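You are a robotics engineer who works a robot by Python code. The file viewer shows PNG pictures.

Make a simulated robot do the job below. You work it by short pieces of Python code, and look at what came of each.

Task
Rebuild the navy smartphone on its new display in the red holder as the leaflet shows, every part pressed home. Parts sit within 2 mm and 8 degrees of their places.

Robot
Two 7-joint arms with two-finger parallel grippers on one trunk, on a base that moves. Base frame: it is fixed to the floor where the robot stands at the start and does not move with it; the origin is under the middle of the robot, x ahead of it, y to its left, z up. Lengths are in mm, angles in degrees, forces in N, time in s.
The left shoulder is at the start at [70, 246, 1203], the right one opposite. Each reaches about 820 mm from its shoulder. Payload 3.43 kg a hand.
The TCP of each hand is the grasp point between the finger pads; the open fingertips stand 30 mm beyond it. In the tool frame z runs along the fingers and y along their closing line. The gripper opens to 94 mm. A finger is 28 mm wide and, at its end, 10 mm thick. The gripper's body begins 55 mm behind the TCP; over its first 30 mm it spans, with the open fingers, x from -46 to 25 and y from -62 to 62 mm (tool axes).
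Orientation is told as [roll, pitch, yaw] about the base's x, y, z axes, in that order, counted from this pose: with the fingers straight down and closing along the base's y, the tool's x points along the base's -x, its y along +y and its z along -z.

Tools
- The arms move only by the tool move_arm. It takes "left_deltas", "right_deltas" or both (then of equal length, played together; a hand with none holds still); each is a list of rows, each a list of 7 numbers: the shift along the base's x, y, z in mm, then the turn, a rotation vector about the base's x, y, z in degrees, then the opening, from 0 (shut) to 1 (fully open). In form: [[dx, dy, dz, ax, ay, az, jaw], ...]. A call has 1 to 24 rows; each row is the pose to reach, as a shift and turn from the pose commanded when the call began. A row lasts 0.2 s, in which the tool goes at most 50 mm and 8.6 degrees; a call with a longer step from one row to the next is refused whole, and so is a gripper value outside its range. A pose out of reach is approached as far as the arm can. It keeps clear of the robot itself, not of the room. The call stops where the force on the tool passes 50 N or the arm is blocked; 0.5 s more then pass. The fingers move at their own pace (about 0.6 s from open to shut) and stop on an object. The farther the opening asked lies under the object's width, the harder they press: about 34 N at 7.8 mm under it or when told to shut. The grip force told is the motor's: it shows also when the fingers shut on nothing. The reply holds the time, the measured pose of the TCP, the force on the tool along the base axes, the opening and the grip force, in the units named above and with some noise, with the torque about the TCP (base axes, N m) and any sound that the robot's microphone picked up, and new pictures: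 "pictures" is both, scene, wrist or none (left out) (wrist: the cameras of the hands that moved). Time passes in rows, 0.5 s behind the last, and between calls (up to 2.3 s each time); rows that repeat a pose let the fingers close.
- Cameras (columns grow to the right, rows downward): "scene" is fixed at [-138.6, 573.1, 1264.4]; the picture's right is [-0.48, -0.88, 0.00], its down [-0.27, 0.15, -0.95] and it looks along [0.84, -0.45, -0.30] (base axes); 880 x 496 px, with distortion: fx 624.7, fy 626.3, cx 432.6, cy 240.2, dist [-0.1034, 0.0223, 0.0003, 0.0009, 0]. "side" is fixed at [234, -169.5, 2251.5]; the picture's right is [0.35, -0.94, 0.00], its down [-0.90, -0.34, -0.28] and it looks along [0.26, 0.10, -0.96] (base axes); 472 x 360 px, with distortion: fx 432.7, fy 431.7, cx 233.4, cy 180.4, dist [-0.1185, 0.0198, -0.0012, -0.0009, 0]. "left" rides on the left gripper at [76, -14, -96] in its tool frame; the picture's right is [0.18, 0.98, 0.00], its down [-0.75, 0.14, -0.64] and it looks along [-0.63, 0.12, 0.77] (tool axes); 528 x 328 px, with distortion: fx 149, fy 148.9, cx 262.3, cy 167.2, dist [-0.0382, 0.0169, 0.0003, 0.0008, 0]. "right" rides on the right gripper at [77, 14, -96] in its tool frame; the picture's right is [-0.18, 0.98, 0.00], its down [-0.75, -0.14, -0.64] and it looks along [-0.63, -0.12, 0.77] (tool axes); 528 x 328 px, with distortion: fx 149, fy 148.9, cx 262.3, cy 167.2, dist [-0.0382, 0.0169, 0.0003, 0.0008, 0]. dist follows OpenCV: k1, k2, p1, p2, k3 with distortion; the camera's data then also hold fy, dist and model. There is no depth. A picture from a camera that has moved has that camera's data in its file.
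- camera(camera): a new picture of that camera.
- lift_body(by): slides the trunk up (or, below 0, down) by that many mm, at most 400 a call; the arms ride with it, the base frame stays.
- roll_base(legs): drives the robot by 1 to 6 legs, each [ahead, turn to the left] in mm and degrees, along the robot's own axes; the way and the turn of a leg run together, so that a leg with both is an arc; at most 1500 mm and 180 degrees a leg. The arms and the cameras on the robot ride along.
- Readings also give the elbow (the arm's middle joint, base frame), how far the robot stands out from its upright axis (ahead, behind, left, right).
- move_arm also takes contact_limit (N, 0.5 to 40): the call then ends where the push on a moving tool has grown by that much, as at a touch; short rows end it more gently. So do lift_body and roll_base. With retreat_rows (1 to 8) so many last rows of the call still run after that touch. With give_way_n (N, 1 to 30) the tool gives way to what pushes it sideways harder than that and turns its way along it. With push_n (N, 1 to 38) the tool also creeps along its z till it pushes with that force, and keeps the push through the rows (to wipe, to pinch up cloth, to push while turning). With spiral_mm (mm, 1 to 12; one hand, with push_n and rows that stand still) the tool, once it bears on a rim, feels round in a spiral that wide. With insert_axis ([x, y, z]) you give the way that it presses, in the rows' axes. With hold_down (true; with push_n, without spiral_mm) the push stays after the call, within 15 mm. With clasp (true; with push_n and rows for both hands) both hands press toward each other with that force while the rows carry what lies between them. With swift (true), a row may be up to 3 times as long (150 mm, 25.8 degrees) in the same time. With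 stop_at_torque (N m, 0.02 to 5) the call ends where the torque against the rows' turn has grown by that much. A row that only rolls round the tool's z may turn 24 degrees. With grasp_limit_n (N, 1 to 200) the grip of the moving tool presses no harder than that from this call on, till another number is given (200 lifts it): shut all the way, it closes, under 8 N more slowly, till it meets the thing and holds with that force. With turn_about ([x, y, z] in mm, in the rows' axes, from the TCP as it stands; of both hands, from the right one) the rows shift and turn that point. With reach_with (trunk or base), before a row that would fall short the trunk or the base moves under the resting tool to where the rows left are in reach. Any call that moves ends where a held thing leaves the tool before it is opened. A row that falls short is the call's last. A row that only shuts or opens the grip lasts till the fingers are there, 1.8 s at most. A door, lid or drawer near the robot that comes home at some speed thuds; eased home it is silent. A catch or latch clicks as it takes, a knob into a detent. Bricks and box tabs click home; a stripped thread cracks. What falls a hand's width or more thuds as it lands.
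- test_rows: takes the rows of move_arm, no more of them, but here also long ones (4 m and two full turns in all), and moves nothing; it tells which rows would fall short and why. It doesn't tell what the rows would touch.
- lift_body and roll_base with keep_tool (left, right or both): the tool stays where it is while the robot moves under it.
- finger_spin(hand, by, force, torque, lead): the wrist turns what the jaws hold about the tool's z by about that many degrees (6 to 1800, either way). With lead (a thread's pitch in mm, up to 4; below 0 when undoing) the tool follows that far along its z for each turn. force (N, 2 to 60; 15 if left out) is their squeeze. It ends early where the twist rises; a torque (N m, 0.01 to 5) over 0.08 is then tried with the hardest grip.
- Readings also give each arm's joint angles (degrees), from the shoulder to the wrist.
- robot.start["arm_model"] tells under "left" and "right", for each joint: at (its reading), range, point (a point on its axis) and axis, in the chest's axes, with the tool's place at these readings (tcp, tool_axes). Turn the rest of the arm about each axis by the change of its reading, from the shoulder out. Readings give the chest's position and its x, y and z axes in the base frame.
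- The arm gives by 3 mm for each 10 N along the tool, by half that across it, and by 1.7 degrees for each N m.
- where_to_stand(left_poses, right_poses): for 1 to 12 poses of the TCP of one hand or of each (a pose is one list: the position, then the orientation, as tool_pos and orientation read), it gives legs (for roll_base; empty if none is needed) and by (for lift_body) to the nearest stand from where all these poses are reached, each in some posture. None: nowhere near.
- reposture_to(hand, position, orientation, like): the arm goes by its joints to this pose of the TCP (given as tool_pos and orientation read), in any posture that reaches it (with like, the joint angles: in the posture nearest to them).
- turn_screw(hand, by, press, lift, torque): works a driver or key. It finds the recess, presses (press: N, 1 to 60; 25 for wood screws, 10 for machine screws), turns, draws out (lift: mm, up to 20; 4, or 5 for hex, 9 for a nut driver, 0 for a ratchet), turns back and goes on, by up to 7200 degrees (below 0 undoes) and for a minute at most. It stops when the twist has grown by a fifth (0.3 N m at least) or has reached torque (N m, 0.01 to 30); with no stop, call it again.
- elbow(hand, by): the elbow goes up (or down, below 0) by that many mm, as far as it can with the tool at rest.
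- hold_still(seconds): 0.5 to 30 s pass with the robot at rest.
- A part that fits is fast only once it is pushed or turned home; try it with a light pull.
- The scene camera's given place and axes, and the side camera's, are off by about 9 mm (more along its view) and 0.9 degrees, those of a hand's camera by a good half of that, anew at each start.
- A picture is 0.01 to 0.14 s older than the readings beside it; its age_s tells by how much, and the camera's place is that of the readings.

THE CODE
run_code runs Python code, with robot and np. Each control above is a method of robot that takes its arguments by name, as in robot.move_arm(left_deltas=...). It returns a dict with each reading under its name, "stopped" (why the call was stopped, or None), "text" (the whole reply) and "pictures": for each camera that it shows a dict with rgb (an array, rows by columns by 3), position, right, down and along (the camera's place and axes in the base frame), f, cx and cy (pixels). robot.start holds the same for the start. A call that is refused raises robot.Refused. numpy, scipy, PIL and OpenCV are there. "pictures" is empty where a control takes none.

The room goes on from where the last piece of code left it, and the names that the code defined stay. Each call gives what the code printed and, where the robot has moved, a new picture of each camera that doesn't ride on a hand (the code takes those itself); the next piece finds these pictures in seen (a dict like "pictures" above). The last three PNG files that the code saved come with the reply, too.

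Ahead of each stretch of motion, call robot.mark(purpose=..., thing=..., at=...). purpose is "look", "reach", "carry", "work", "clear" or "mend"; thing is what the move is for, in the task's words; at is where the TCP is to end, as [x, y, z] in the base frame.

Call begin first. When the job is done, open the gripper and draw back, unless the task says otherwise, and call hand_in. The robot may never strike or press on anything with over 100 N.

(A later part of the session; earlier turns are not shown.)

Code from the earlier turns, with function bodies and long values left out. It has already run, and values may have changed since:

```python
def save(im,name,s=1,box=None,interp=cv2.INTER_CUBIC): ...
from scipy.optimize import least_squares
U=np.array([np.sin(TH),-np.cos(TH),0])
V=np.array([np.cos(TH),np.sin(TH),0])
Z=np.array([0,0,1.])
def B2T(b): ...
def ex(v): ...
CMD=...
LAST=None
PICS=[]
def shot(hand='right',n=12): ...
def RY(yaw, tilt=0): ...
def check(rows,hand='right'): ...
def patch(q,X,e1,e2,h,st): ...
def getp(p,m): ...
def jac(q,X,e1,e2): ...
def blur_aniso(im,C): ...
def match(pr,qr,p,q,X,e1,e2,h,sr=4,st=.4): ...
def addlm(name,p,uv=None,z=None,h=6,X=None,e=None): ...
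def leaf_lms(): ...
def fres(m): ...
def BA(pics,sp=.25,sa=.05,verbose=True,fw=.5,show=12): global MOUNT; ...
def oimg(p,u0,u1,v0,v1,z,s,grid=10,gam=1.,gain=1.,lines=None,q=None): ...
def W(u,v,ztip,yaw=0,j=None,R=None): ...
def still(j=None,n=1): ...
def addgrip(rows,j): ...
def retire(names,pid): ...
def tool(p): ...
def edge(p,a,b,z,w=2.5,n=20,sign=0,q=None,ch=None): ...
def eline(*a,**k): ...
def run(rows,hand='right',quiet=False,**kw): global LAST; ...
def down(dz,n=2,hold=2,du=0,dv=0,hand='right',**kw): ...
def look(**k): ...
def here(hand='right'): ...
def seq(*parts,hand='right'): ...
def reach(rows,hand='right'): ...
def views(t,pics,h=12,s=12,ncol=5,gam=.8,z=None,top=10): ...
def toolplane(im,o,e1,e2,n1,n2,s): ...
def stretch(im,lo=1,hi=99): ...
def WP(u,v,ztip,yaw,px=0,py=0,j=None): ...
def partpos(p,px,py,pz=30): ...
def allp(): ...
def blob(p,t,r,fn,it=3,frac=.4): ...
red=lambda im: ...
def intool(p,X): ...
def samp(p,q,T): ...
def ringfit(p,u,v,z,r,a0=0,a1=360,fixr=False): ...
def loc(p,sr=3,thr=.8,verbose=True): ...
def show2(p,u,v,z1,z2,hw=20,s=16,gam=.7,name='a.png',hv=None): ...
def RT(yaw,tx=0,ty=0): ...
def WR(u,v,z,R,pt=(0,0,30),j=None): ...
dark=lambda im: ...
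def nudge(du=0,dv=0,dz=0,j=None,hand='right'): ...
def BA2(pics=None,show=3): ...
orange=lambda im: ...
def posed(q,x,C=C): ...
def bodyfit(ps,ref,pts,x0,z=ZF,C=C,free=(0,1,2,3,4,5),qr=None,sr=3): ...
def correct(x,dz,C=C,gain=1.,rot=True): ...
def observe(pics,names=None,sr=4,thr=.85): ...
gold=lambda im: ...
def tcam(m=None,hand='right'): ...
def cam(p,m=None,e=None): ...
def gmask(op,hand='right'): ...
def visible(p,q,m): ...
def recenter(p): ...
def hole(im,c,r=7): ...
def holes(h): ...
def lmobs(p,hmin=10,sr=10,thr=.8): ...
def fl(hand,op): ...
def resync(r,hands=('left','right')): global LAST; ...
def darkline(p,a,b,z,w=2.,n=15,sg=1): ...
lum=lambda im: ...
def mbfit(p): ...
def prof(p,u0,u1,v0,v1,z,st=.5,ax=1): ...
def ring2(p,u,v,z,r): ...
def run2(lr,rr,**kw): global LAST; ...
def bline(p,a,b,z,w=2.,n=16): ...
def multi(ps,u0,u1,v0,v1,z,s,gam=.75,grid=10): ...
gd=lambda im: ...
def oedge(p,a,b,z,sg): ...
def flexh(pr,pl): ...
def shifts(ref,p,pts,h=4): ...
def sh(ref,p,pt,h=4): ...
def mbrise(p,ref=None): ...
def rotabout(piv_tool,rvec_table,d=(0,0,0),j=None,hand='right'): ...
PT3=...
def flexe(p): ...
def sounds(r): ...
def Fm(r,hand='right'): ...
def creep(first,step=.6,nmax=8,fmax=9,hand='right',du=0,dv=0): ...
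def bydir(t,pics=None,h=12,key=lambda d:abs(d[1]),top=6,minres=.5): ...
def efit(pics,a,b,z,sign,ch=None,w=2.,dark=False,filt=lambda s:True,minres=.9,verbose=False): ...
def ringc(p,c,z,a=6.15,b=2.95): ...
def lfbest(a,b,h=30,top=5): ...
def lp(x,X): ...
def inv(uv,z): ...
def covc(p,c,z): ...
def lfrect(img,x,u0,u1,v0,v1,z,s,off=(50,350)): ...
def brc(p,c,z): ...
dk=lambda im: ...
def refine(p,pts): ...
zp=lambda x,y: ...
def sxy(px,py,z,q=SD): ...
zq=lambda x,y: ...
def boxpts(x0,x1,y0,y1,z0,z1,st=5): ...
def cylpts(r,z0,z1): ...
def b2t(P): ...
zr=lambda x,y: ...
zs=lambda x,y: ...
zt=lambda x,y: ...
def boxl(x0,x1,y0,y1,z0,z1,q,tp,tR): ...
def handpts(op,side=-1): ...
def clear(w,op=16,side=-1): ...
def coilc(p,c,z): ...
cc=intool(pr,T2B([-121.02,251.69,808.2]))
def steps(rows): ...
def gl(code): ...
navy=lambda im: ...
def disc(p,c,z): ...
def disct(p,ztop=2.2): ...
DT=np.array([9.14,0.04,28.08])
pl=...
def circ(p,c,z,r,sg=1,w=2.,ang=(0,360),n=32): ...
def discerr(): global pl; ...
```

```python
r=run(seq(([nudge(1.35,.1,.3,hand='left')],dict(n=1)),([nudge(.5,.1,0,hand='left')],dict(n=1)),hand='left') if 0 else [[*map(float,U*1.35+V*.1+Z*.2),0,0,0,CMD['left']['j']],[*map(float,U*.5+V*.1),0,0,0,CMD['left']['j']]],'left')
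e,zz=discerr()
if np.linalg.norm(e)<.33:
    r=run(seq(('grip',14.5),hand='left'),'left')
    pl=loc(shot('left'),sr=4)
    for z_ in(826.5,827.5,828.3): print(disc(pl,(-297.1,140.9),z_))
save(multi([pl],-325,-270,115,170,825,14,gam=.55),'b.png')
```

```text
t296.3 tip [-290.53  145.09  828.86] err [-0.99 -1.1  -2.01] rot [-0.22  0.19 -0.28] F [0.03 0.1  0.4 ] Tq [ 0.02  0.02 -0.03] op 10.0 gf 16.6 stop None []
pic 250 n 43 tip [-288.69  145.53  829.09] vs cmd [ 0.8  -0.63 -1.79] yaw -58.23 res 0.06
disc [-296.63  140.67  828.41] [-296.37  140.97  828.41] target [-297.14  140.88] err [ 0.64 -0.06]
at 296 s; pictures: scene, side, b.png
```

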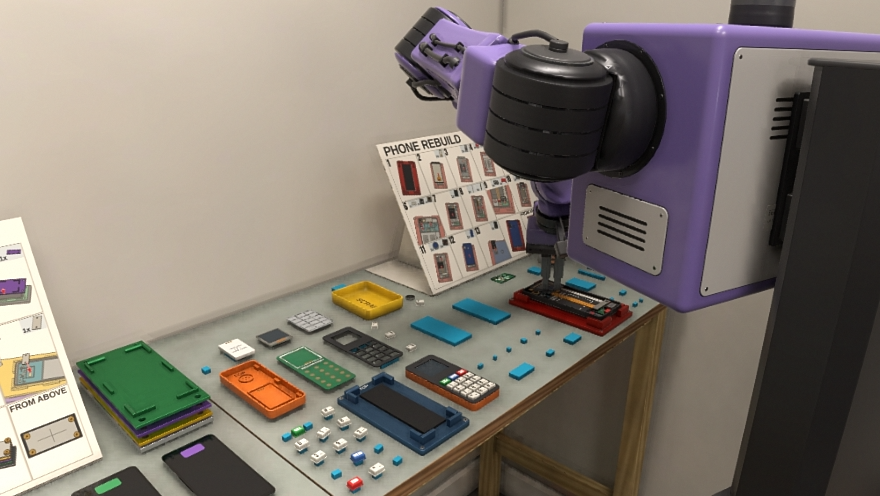

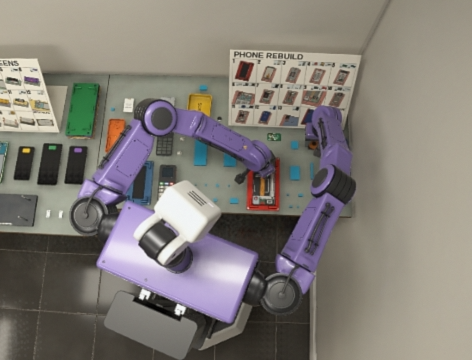

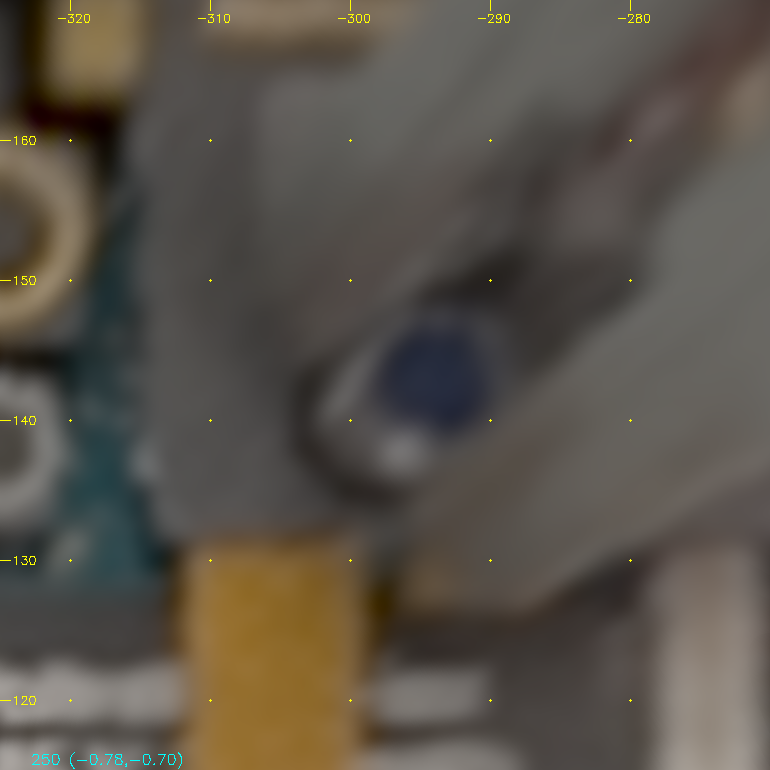

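```python
def wnudge(du,dv,hand='right'):
    c=CMD[hand];Lz=(c['R']@[0,0,220.])[2]*-1
    return rotabout((0,0,-190),(np.degrees(dv/Lz),-np.degrees(du/Lz),0),hand=hand)
w=wnudge(-.62,0.05,'left');print(B2T(w[0]+w[1]@DT)-B2T(CMD['left']['p']+CMD['left']['R']@DT))
j0=np.array(LAST['left_joint angles'])
r=run(seq(([w],dict(n=1)),hand='left'),'left');print(np.array(r['left_joint angles'])-j0)
e,zz=discerr()
if np.linalg.norm(e)<.35:
    r=run(seq(('grip',14.5),hand='left'),'left')
    pl=loc(shot('left'),sr=4)
    for z_ in(826.5,827.5,828.3): print(disc(pl,(-297.1,140.9),z_))
save(multi([pl],-325,-270,115,170,825,14,gam=.55),'b.png')
```

```text
[-0.62  0.05 -0.12]
t297.0 tip [-290.88  144.47  829.79] err [-0.96 -1.72 -0.99] rot [-0.66  0.12 -0.44] F [-0.12 -0.7  -0.1 ] Tq [-0.03 -0.   -0.01] op 10.0 gf 16.7 stop None []
[ 0.2  0.2 -0.2  0.4 -0.3  0.2  0.2]
pic 251 n 41 tip [-290.01  145.62  829.21] vs cmd [-0.03 -0.57 -1.56] yaw -58.20 res 0.06
disc [-297.95  140.76  828.52] [-297.72  140.99  828.52] target [-297.14  140.92] err [-0.69 -0.05]
at 297 s; pictures: scene, side, b.png
```

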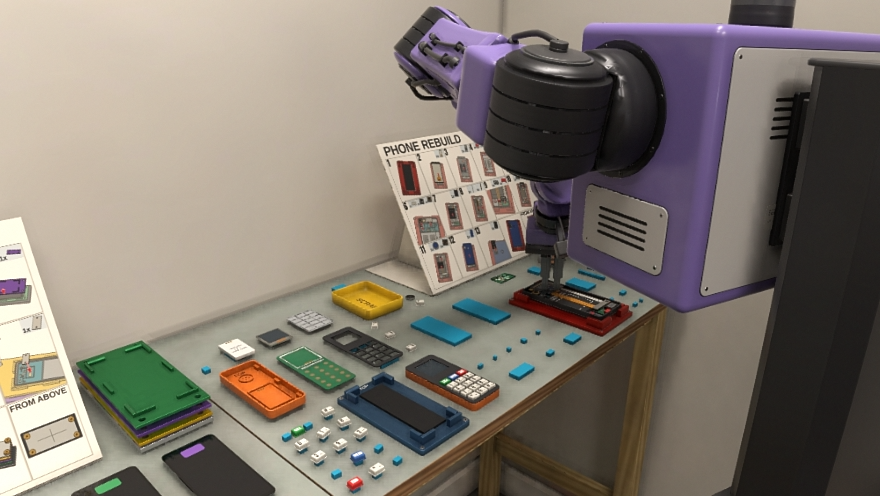

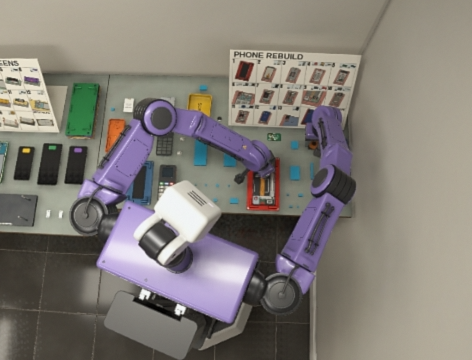

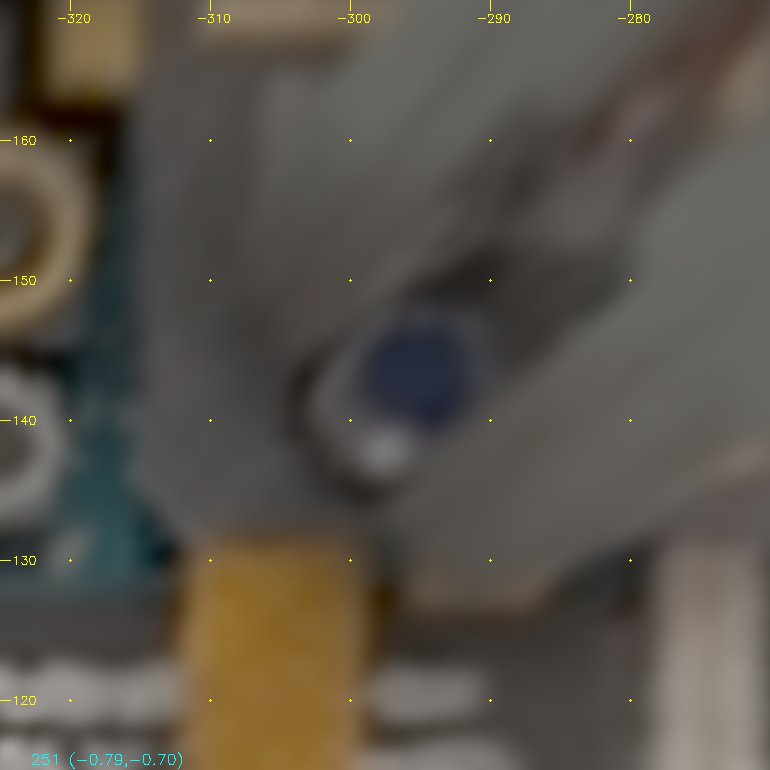

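```python
jj=CMD['left']['j'];rw=lambda du,dv,dz:[*map(float,U*du+V*dv+Z*dz),0,0,0,jj]
r=run([rw(-1.1,0,0),rw(-1.1,0,0),rw(-.12,0.03,-.1)],'left')
e,zz=discerr()
if np.linalg.norm(e)<.38:
    r=run(seq(('grip',14.5),hand='left'),'left')
    pl=loc(shot('left'),sr=4)
    for z_ in(826.5,827.5,828.3): print(disc(pl,(-297.1,140.9),z_))
save(multi([pl],-325,-270,115,170,825,14,gam=.55),'b.png')
```

```text
t297.8 tip [-291.13  144.17  829.79] err [-1.06 -2.1  -0.89] rot [-0.59  0.06 -0.41] F [1.14 0.26 0.2 ] Tq [-0.02 -0.03 -0.02] op 10.0 gf 16.8 stop None []
pic 252 n 41 tip [-290.16  145.26  829.18] vs cmd [-0.04 -0.98 -1.48] yaw -58.19 res 0.05
disc [-298.1  140.4  828.5] [-297.89  140.62  828.5 ] target [-297.09  140.85] err [-0.9  -0.34]
at 298 s; pictures: scene, side, b.png
```

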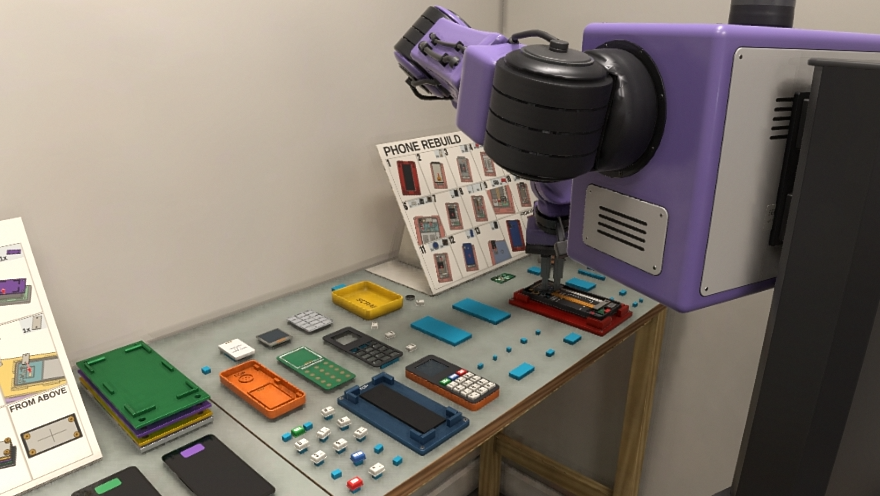

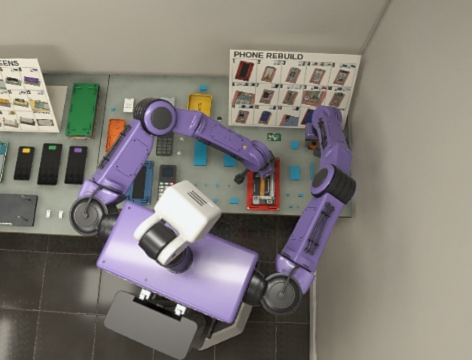

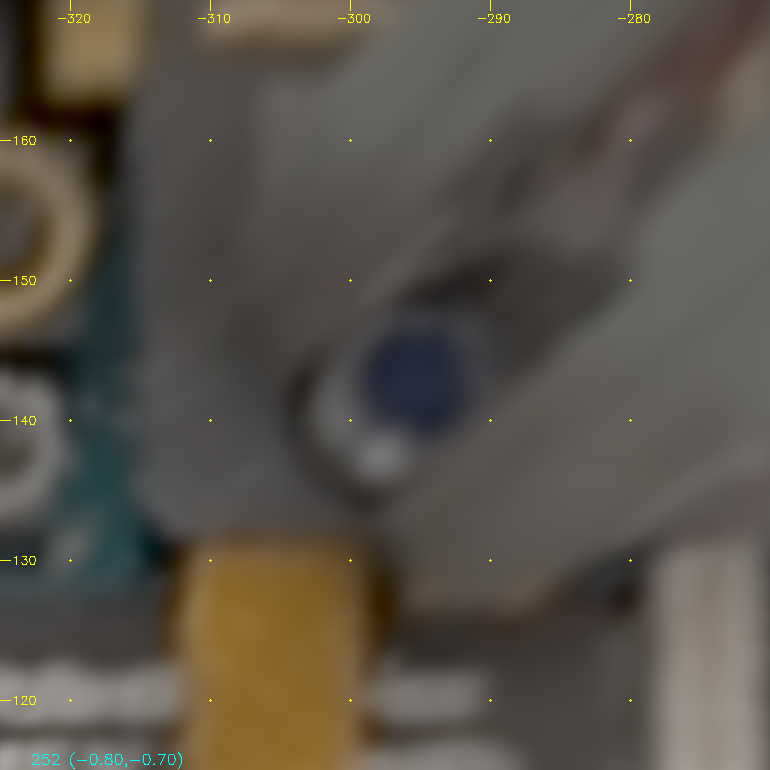

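```python
r=run([rw(.55,.25,-.45)],'left')
e,zz=discerr()
if np.linalg.norm(e)<.5:
    r=run(seq(('grip',14.5),hand='left'),'left')
    pl=loc(shot('left'),sr=4)
    for z_ in(826.5,827.5,828.3): print(disc(pl,(-297.1,140.9),z_))
save(multi([pl],-325,-270,115,170,825,14,gam=.55),'b.png')
```

```text
t298.3 tip [-290.87  144.29  829.49] err [-1.36 -2.22 -0.74] rot [-0.59  0.06 -0.41] F [0.13 0.06 2.1 ] Tq [ 0.02 -0.02  0.  ] op 10.0 gf 17.3 stop None []
pic 253 n 43 tip [-289.92  145.46  828.85] vs cmd [-0.36 -1.03 -1.37] yaw -58.22 res 0.06
disc [-297.86  140.6   828.16] [-297.54  141.22  828.16] target [-297.16  140.86] err [-0.54  0.05]
at 298 s; pictures: scene, side, b.png
```

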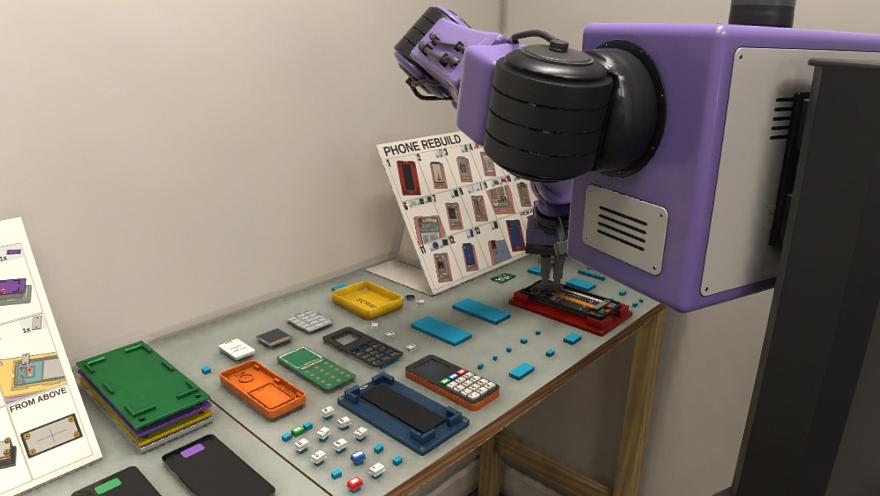

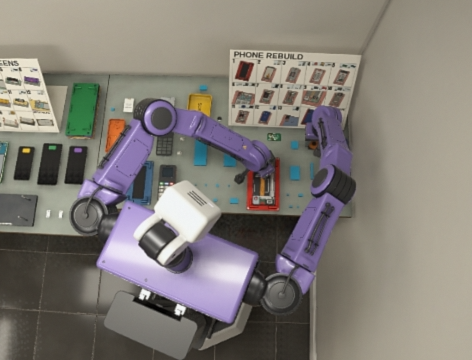

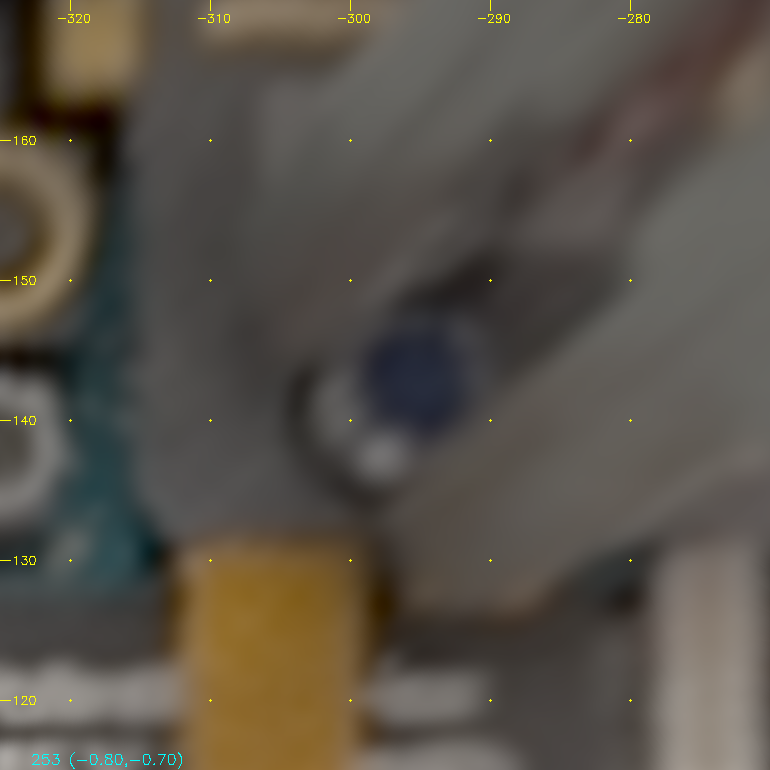

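```python
r=run(seq(([nudge(0,0,.3,15,hand='left')],dict(n=1)),('hold',1),hand='left'),'left')
pl=loc(shot('left'),sr=4)
for z_ in(826.5,827.5,828.3): print(disc(pl,(-297.1,140.9),z_))
save(multi([PICS[253],pl],-325,-270,115,170,825,14,gam=.55),'b.png')
```

```text
t298.8 tip [-289.05  146.02  828.89] err [ 0.46 -0.5  -1.64] rot [-0.59  0.06 -0.41] F [-0.72 -0.92 -0.2 ] Tq [-0.    0.02  0.01] op 15.2 gf 0.1 stop None []
pic 254 n 43 tip [-289.19  146.04  828.55] vs cmd [ 0.37 -0.44 -1.96] yaw -58.25 res 0.06
[-295.48  142.25  826.5 ]
[-296.3   141.55  827.5 ]
[-296.96  140.98  828.3 ]
at 299 s; pictures: scene, side, b.png
```

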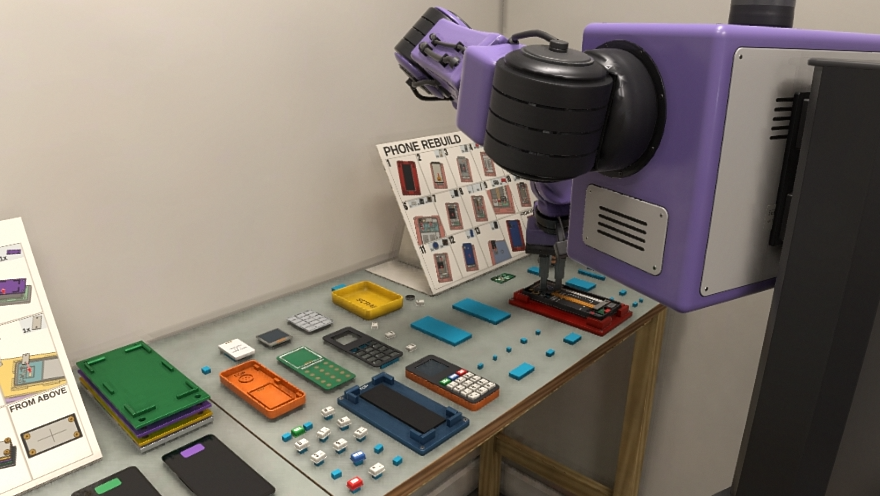

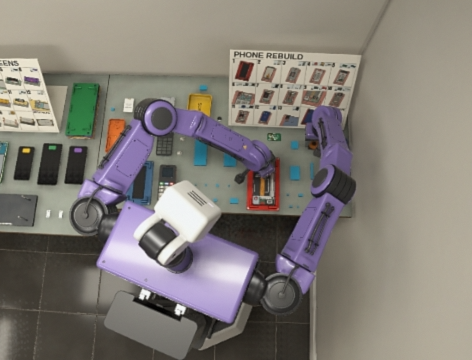

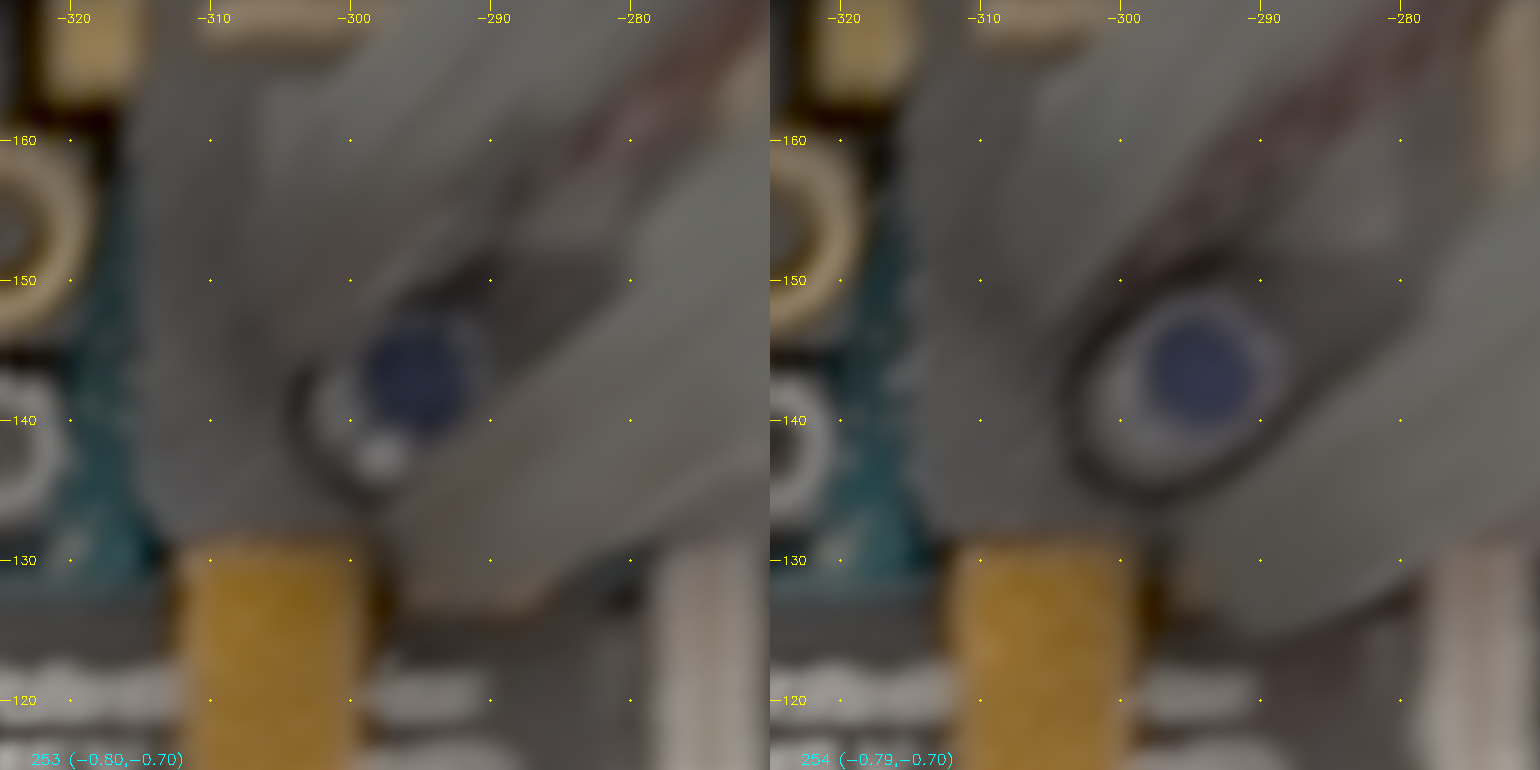

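```python
RL=RT(-58,0,0)
robot.mark(purpose='work',thing='fingerprint sensor disc',at=[float(x) for x in WR(-297.1,140.9,827,RL,(5,0,30))[0]])
rows=seq(([nudge(0,0,6,15,hand='left')],dict(n=1)),([WR(-297.1,141.4,835,RL,(5,0,30),0)],dict(n=3)),([WR(-297.1,141.4,832.3,RL,(5,0,30),0)],dict(n=1)),hand='left');print(steps(rows))
if reach(rows,'left'):
    r=run(rows,'left',grasp_limit_n=200)
    pl=loc(shot('left'),sr=4);print(partpos(pl,5,0,30))
    save(multi([pl],-325,-270,115,170,828.3,14,gam=.55),'b.png')
```

```text
[(6, np.float64(0.0)), (1, np.float64(4.4)), (2, np.float64(7.9)), (1, np.float64(3.6)), (3, np.float64(0.0))]
5 every row is in reach
t300.3 tip [-292.71  143.23  831.2 ] err [ 0.04 -0.65 -1.1 ] rot [-0.31  0.26  0.  ] F [0.25 0.44 0.  ] Tq [0.01 0.04 0.  ] op 0.0 gf 26.6 stop None []
pic 255 n 38 tip [-291.82  143.49  830.98] vs cmd [ 0.91 -0.38 -1.32] yaw -58.02 res 0.05
[-296.06  140.84  830.98]
at 300 s; pictures: scene, side, b.png
```

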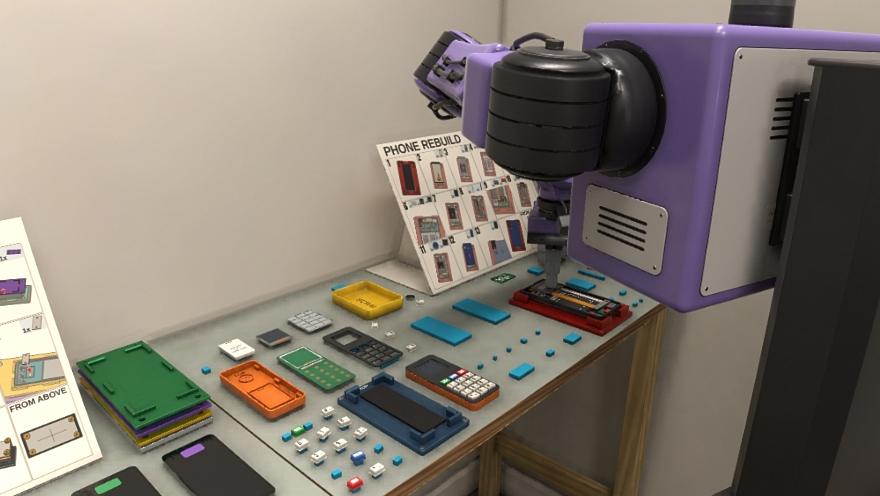

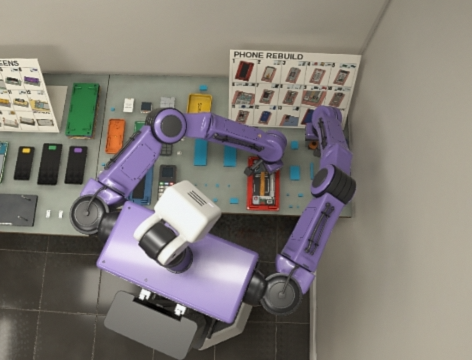

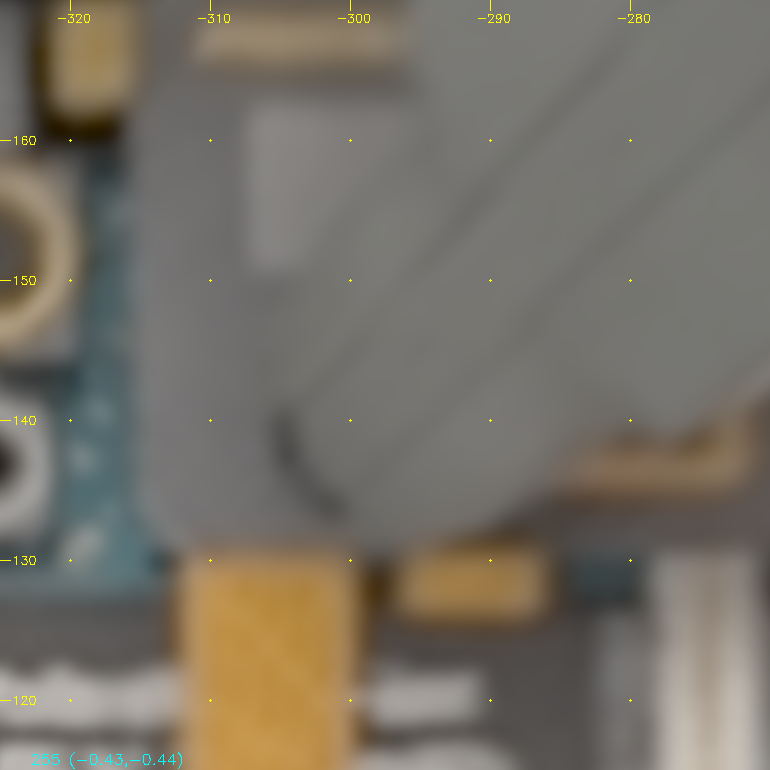

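```python
r=creep(4.2,.6,4,5,hand='left')
pl=loc(shot('left'),sr=4);print(partpos(pl,5,0,30))
```

```text
t300.9 tip [-292.15  142.42  828.3 ] err [ 0.52 -1.43  0.2 ] rot [-0.45  0.24 -0.  ] F [0.38 0.51 1.7 ] Tq [-0.03  0.02 -0.02] op 0.0 gf 26.0 stop None ['heard: snap']
pic 256 n 37 tip [-291.83  143.22  827.69] vs cmd [ 0.85 -0.69 -0.41] yaw -58.03 res 0.05
[-296.07  140.57  827.68]
at 301 s; pictures: scene, side
```

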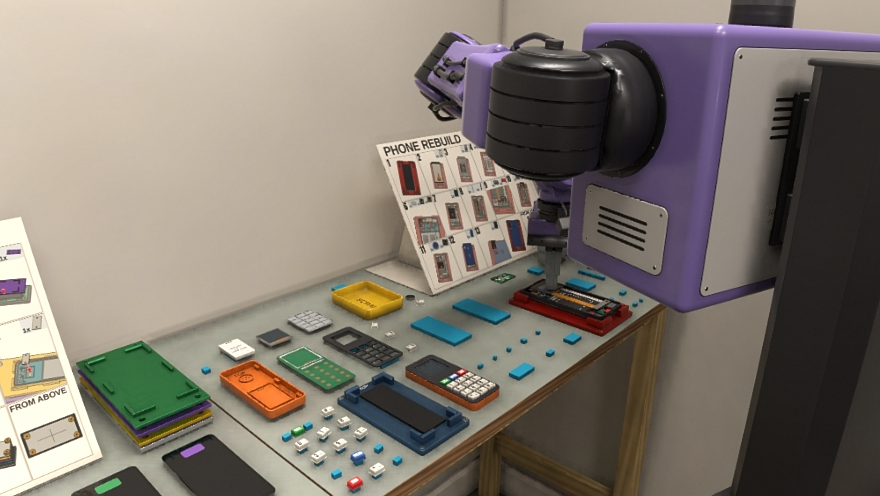

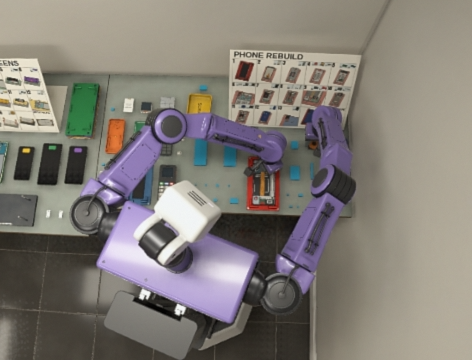

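```python
robot.mark(purpose='clear',thing='fingerprint sensor disc',at=[float(x) for x in W(-490,104,850,0)[0]])
rows=seq(([nudge(0,0,14,hand='left')],dict(n=1)),([W(-330,135,852,-49,5),W(-490,104,850,0,20)],dict(n=9)),hand='left');print(steps(rows))
if reach(rows,'left'):
    r=run(rows,'left')
    pl=loc(shot('left'),sr=3)
    shifts(PICS[240],pl,PT3,5);flexe(pl)
    for z_ in(827,827.6): print(disc(pl,(-297.1,140.9),z_))
    save(multi([pl],-345,-255,10,180,824.3,6),'b.png')
```

```text
[(14, np.float64(0.0)), (17, np.float64(4.0)), (29, np.float64(7.3)), (24, np.float64(7.2)), (24, np.float64(7.3)), (24, np.float64(7.2)), (24, np.float64(7.2)), (24, np.float64(7.3)), (24, np.float64(7.2)), (11, np.float64(3.3))]
10 every row is in reach
t303.5 tip [-489.29  103.16  849.2 ] err [ 0.5  -0.89 -0.8 ] rot [-0.35 -0.22 -0.  ] F [ 1.12 -1.1   0.4 ] Tq [0.01 0.05 0.01] op 19.6 gf 0.1 stop None []
pic 257 n 39 tip [-489.18  103.1   848.81] vs cmd [ 0.56 -0.9  -1.2 ] yaw -0.00 res 0.06
240 257 mot:[-0.35 -0.27](0.97) battNL:[-0.27 -0.18](0.99) battNR:[-0.31 -0.24](0.99) battFL:[-0.22 -0.07](0.92) battFR:[-0.34 -0.05](0.97) tab:- fc:[-0.29 -0.03](0.99) ear:[-0.08  0.11](0.99) camS:[-0.1  -0.31](0.97) camB:[-0.18 -0.19](0.99) shd:[-0.41 -0.16](0.99) shdR:[-0.15 -0.12](0.99) coaxF:[-0.27 -0.17](1.00)
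257 67: -310.36(0.07) -297.52(0.07) | 77: -310.29(0.04) -297.46(0.05) | 107: -310.19(0.04) -297.43(0.03) | 113: -310.07(0.06) -297.49(0.04) | 121: -309.99(0.14) -297.47(0.10)
[-296.61  141.35  827.  ]
[-297.28  140.86  827.6 ]
at 303 s; pictures: scene, side, b.png
```

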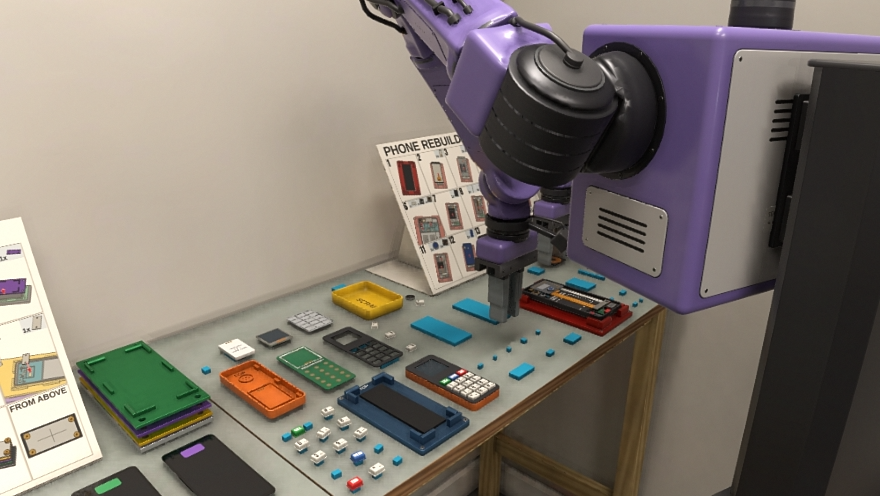

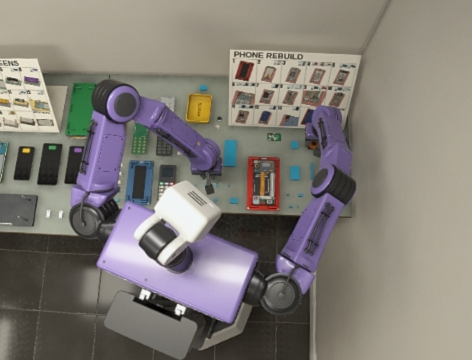

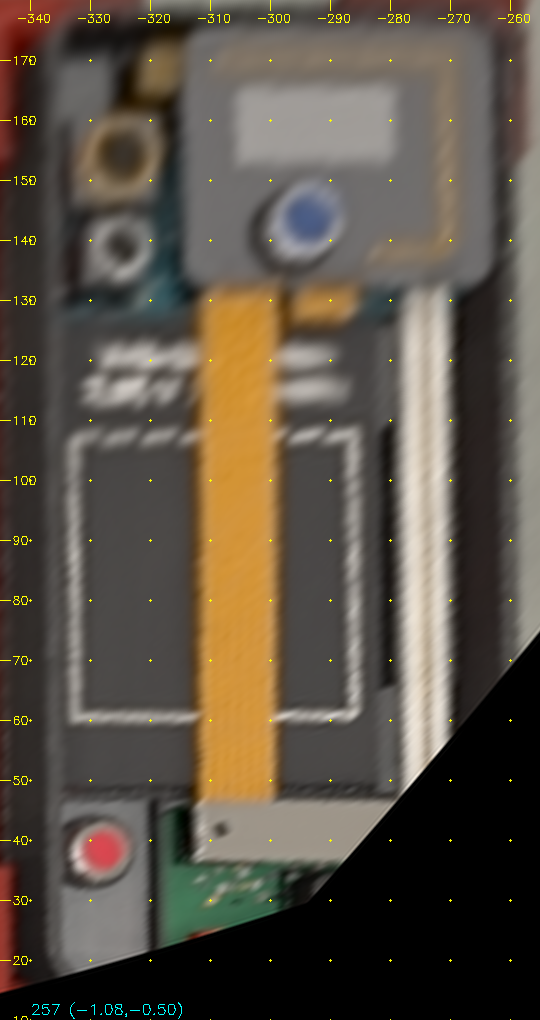

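```python
def wsq(p):
    g=lambda a,b:darkline(p,a,b,822.3,1.8,15,-1)[0]
    L_,R_,N_,F_=g((-330.5,68),(-330.5,102))[0],g((-283.3,68),(-283.3,102))[0],(g((-328,61),(-313,61))[1]+g((-295,61.3),(-286,61.3))[1])/2,(g((-328,108.2),(-313,108.2))[1]+g((-295,108.5),(-286,108.5))[1])/2
    return np.round([L_,R_,N_,F_,(L_+R_)/2,(N_+F_)/2],2)
for i in (171,214,224,240,247,257): print(i,wsq(PICS[i]))
robot.mark(purpose='carry',thing='charging coil',at=[float(x) for x in WP(-306.9,84.8,826,0.1,*cc[:2])[0]])
rows=seq(([nudge(0,0,14)],dict(n=1)),([W(-140,233,838,0.1),WP(-296,94,840,0.1,*cc[:2]),WP(-306.7,84.8,834,0.1,*cc[:2])],dict(n=8)),([WP(-306.7,84.8,826.6,0.1,*cc[:2])],dict(n=2)));print(steps(rows))
if reach(rows):
    r=run(rows,'right')
    retire(['b_battFL','b_battFR','b_battNL','b_battNR'],257)
    pr=look();x=partpos(pr,*cc);print(x,coilc(pr,x[:2],x[2]))
    pl=loc(shot('left'),sr=3)
    save(np.hstack([multi([pr],-345,-265,40,125,x[2],9,gam=.6),multi([pl],-345,-265,40,125,x[2],9,gam=.6)]),'a.png')
```

```text
171 [-330.8  -283.45   61.3   108.38 -307.12   84.84]
214 [-330.7  -283.5    61.15  108.3  -307.1    84.72]
224 [-330.6  -283.5    61.2   108.32 -307.05   84.76]
240 [-330.6  -283.35   61.35  108.48 -306.98   84.91]
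247 [-330.8  -283.8    61.32  108.28 -307.3    84.8 ]
257 [-330.85 -283.7    61.15  108.45 -307.27   84.8 ]
[(14, np.float64(0.0)), (20, np.float64(0.0)), (35, np.float64(0.0)), (37, np.float64(0.0)), (37, np.float64(0.0)), (37, np.float64(0.0)), (37, np.float64(0.0)), (37, np.float64(0.0)), (16, np.float64(0.0)), (4, np.float64(0.0)), (4, np.float64(0.0))]
11 every row is in reach
t306.1 tip [-307.13   85.88  827.  ] err [-0.3   0.54  0.4 ] rot [-0.13  0.06  0.1 ] F [ 0.38  0.51 -0.4 ] Tq [-0.   -0.01  0.04] op 45.4 gf 9.0 stop None []
pic 258 n 13 tip [-306.83   85.48  827.09] vs cmd [0.06 0.1  0.49] yaw 0.24 res 0.12
[-306.64   84.89  830.06] (array([-306.68,   84.8 ,  830.06]), np.float64(8.37))
pic 259 n 36 tip [-489.29  103.3   848.64] vs cmd [ 0.42 -0.76 -1.36] yaw -0.03 res 0.06
at 306 s; pictures: scene, side, a.png
```

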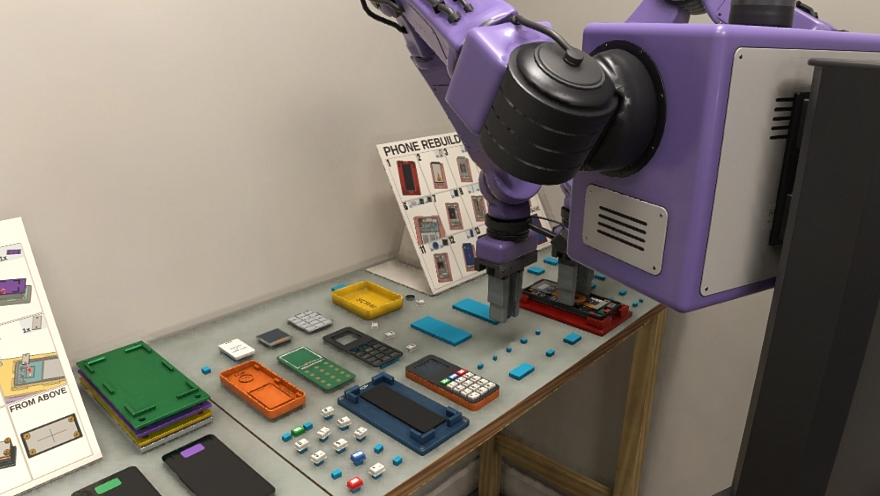

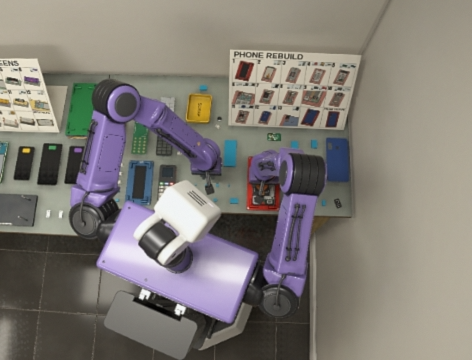

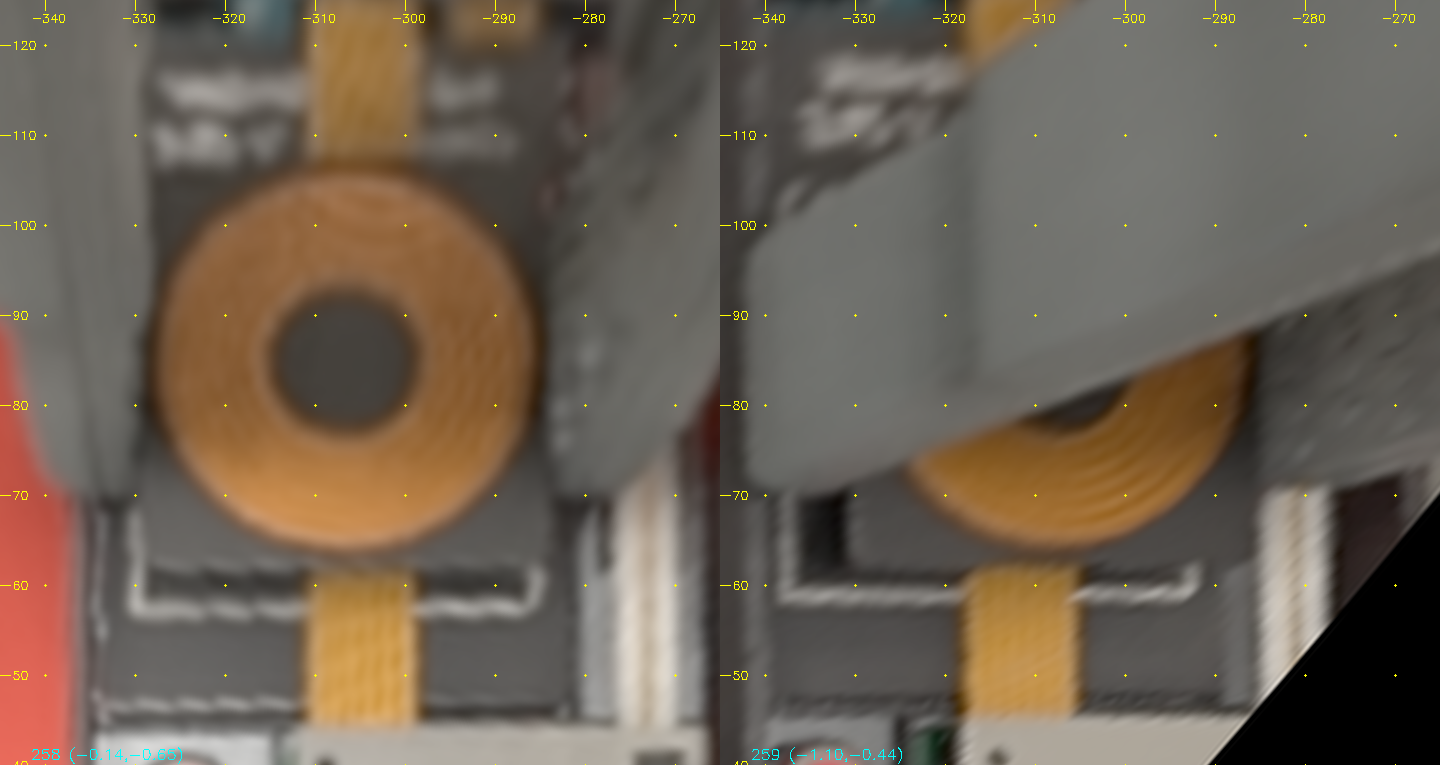

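```python
r=run(seq(([nudge(-.35,0,-1.0)],dict(n=1))),'right')
pr=look();x=partpos(pr,*cc);print(x,coilc(pr,x[:2],x[2]))
if np.linalg.norm(x[:2]-[-307.1,84.8])<.8:
    r=run(seq(('grip',50)),'right')
    pr=look();pl=loc(shot('left'),sr=3)
    for z_ in(824.5,825.5,826.5): print(coilc(pr,(-307,84.8),z_))
    save(np.hstack([multi([pr],-345,-265,40,125,825.3,9,gam=.6),multi([pl],-345,-265,40,125,825.3,9,gam=.6)]),'a.png')
```

```text
t306.6 tip [-308.43   84.79  826.3 ] err [-1.14 -0.55  0.7 ] rot [0.06 0.13 0.2 ] F [-0.13 -0.06  0.6 ] Tq [-0.03  0.01  0.  ] op 45.4 gf 8.8 stop None []
pic 260 n 10 tip [-306.92   85.36  825.83] vs cmd [0.32 0.02 0.23] yaw 0.31 res 0.08
[-306.73   84.78  828.8 ] (array([-306.77,   84.68,  828.8 ]), np.float64(8.39))
t307.1 tip [-308.4    84.89  826.3 ] err [-1.11 -0.45  0.7 ] rot [0.06 0.13 0.2 ] F [ 0.14 -0.32  0.67] Tq [-0.01 -0.02 -0.02] op 50.5 gf 0.1 stop None []
pic 261 n 13 tip [-306.87   85.46  825.83] vs cmd [0.37 0.14 0.23] yaw 0.30 res 0.10
pic 262 n 36 tip [-489.3   103.28  848.59] vs cmd [ 0.4  -0.77 -1.41] yaw -0.03 res 0.06
(array([-306.77,   85.68,  824.5 ]), np.float64(8.43))
(array([-306.88,   85.04,  825.5 ]), np.float64(8.36))
(array([-306.99,   84.38,  826.5 ]), np.float64(8.3))
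at 307 s; pictures: scene, side, a.png
```

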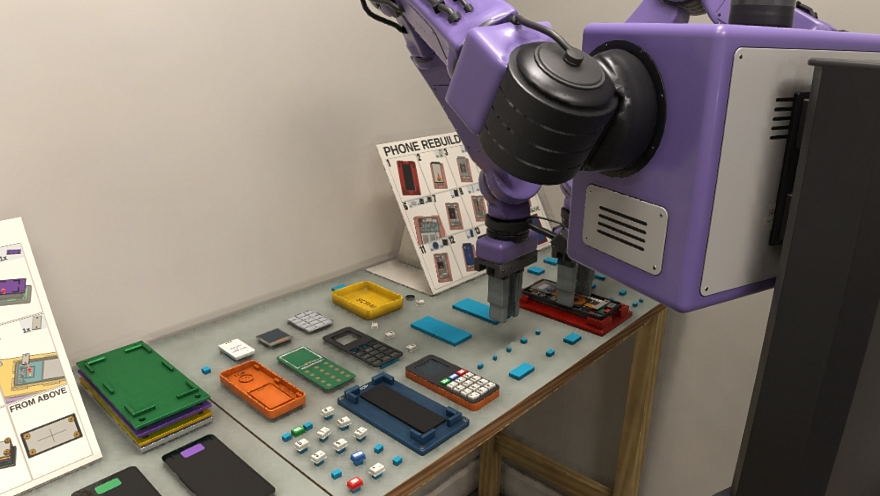

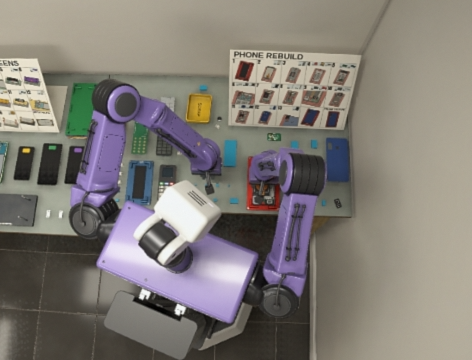

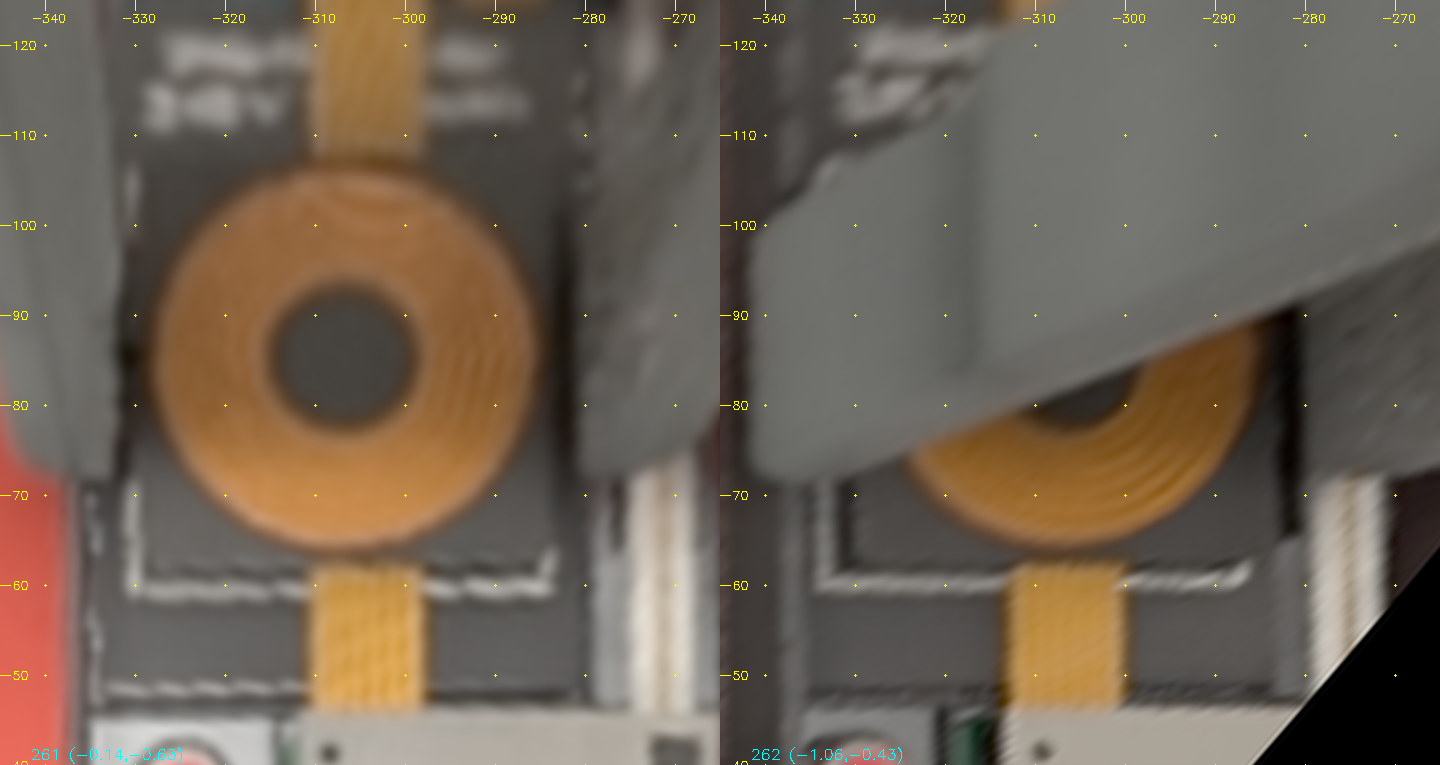

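```python
robot.mark(purpose='work',thing='charging coil',at=[float(x) for x in W(-307,86,824.5,0.1)[0]])
rows=seq(([nudge(0,0,3.5,47)],dict(n=1)),([W(-307.2,86,829,0.1,0)],dict(n=2)),([W(-307.2,86,827.5,0.1,0)],dict(n=1)))
r=run(rows,'right',grasp_limit_n=200)
pr=look();zt_=partpos(pr,0,0)[2]
r=creep(zt_-824.0,.5,5,4.5)
pr=look();pl=loc(shot('left'),sr=3)
shifts(PICS[257],pl,PT3,5)
save(np.hstack([multi([pr],-345,-265,40,125,824.5,9,gam=.6),multi([pl],-345,-265,40,125,824.5,9,gam=.6)]),'a.png')
```

```text
t308.7 tip [-306.81   87.28  826.5 ] err [ 0.39  1.39 -1.  ] rot [-0.06  0.19  0.1 ] F [-0.1   0.03 -0.1 ] Tq [-0.01 -0.01  0.01] op 0.3 gf 24.6 stop None []
pic 263 n 11 tip [-307.19   86.53  827.62] vs cmd [0.03 0.62 0.12] yaw 0.29 res 0.08
t309.4 tip [-307.59   85.91  825.7 ] err [-0.39 -0.04  1.82] rot [-0.03  0.09  0.2 ] F [-0.75 -1.33  1.1 ] Tq [ 0.03  0.01 -0.01] op 0.3 gf 24.2 stop None ['heard: snap']
pic 264 n 11 tip [-307.41   86.38  824.57] vs cmd [-0.2   0.43  0.7 ] yaw 0.29 res 0.08
pic 265 n 36 tip [-489.33  103.31  848.6 ] vs cmd [ 0.37 -0.75 -1.4 ] yaw -0.02 res 0.05
257 265 mot:[-0.09 -0.08](0.98) battNL:[-0.02 -0.02](0.97) battNR:[ 0.17 -0.08](0.75) battFL:[-0.31 -0.01](0.88) battFR:- tab:[-0.33 -0.28](0.96) fc:[ 0.06 -0.18](0.99) ear:[-0.15 -0.52](0.97) camS:[0.02 0.08](0.98) camB:[-0.05 -0.05](0.99) shd:[-0.02  0.04](1.00) shdR:[-0.05 -0.07](0.99) coaxF:[-0.77 -1.5 ](0.88)
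at 309 s; pictures: scene, side, a.png
```

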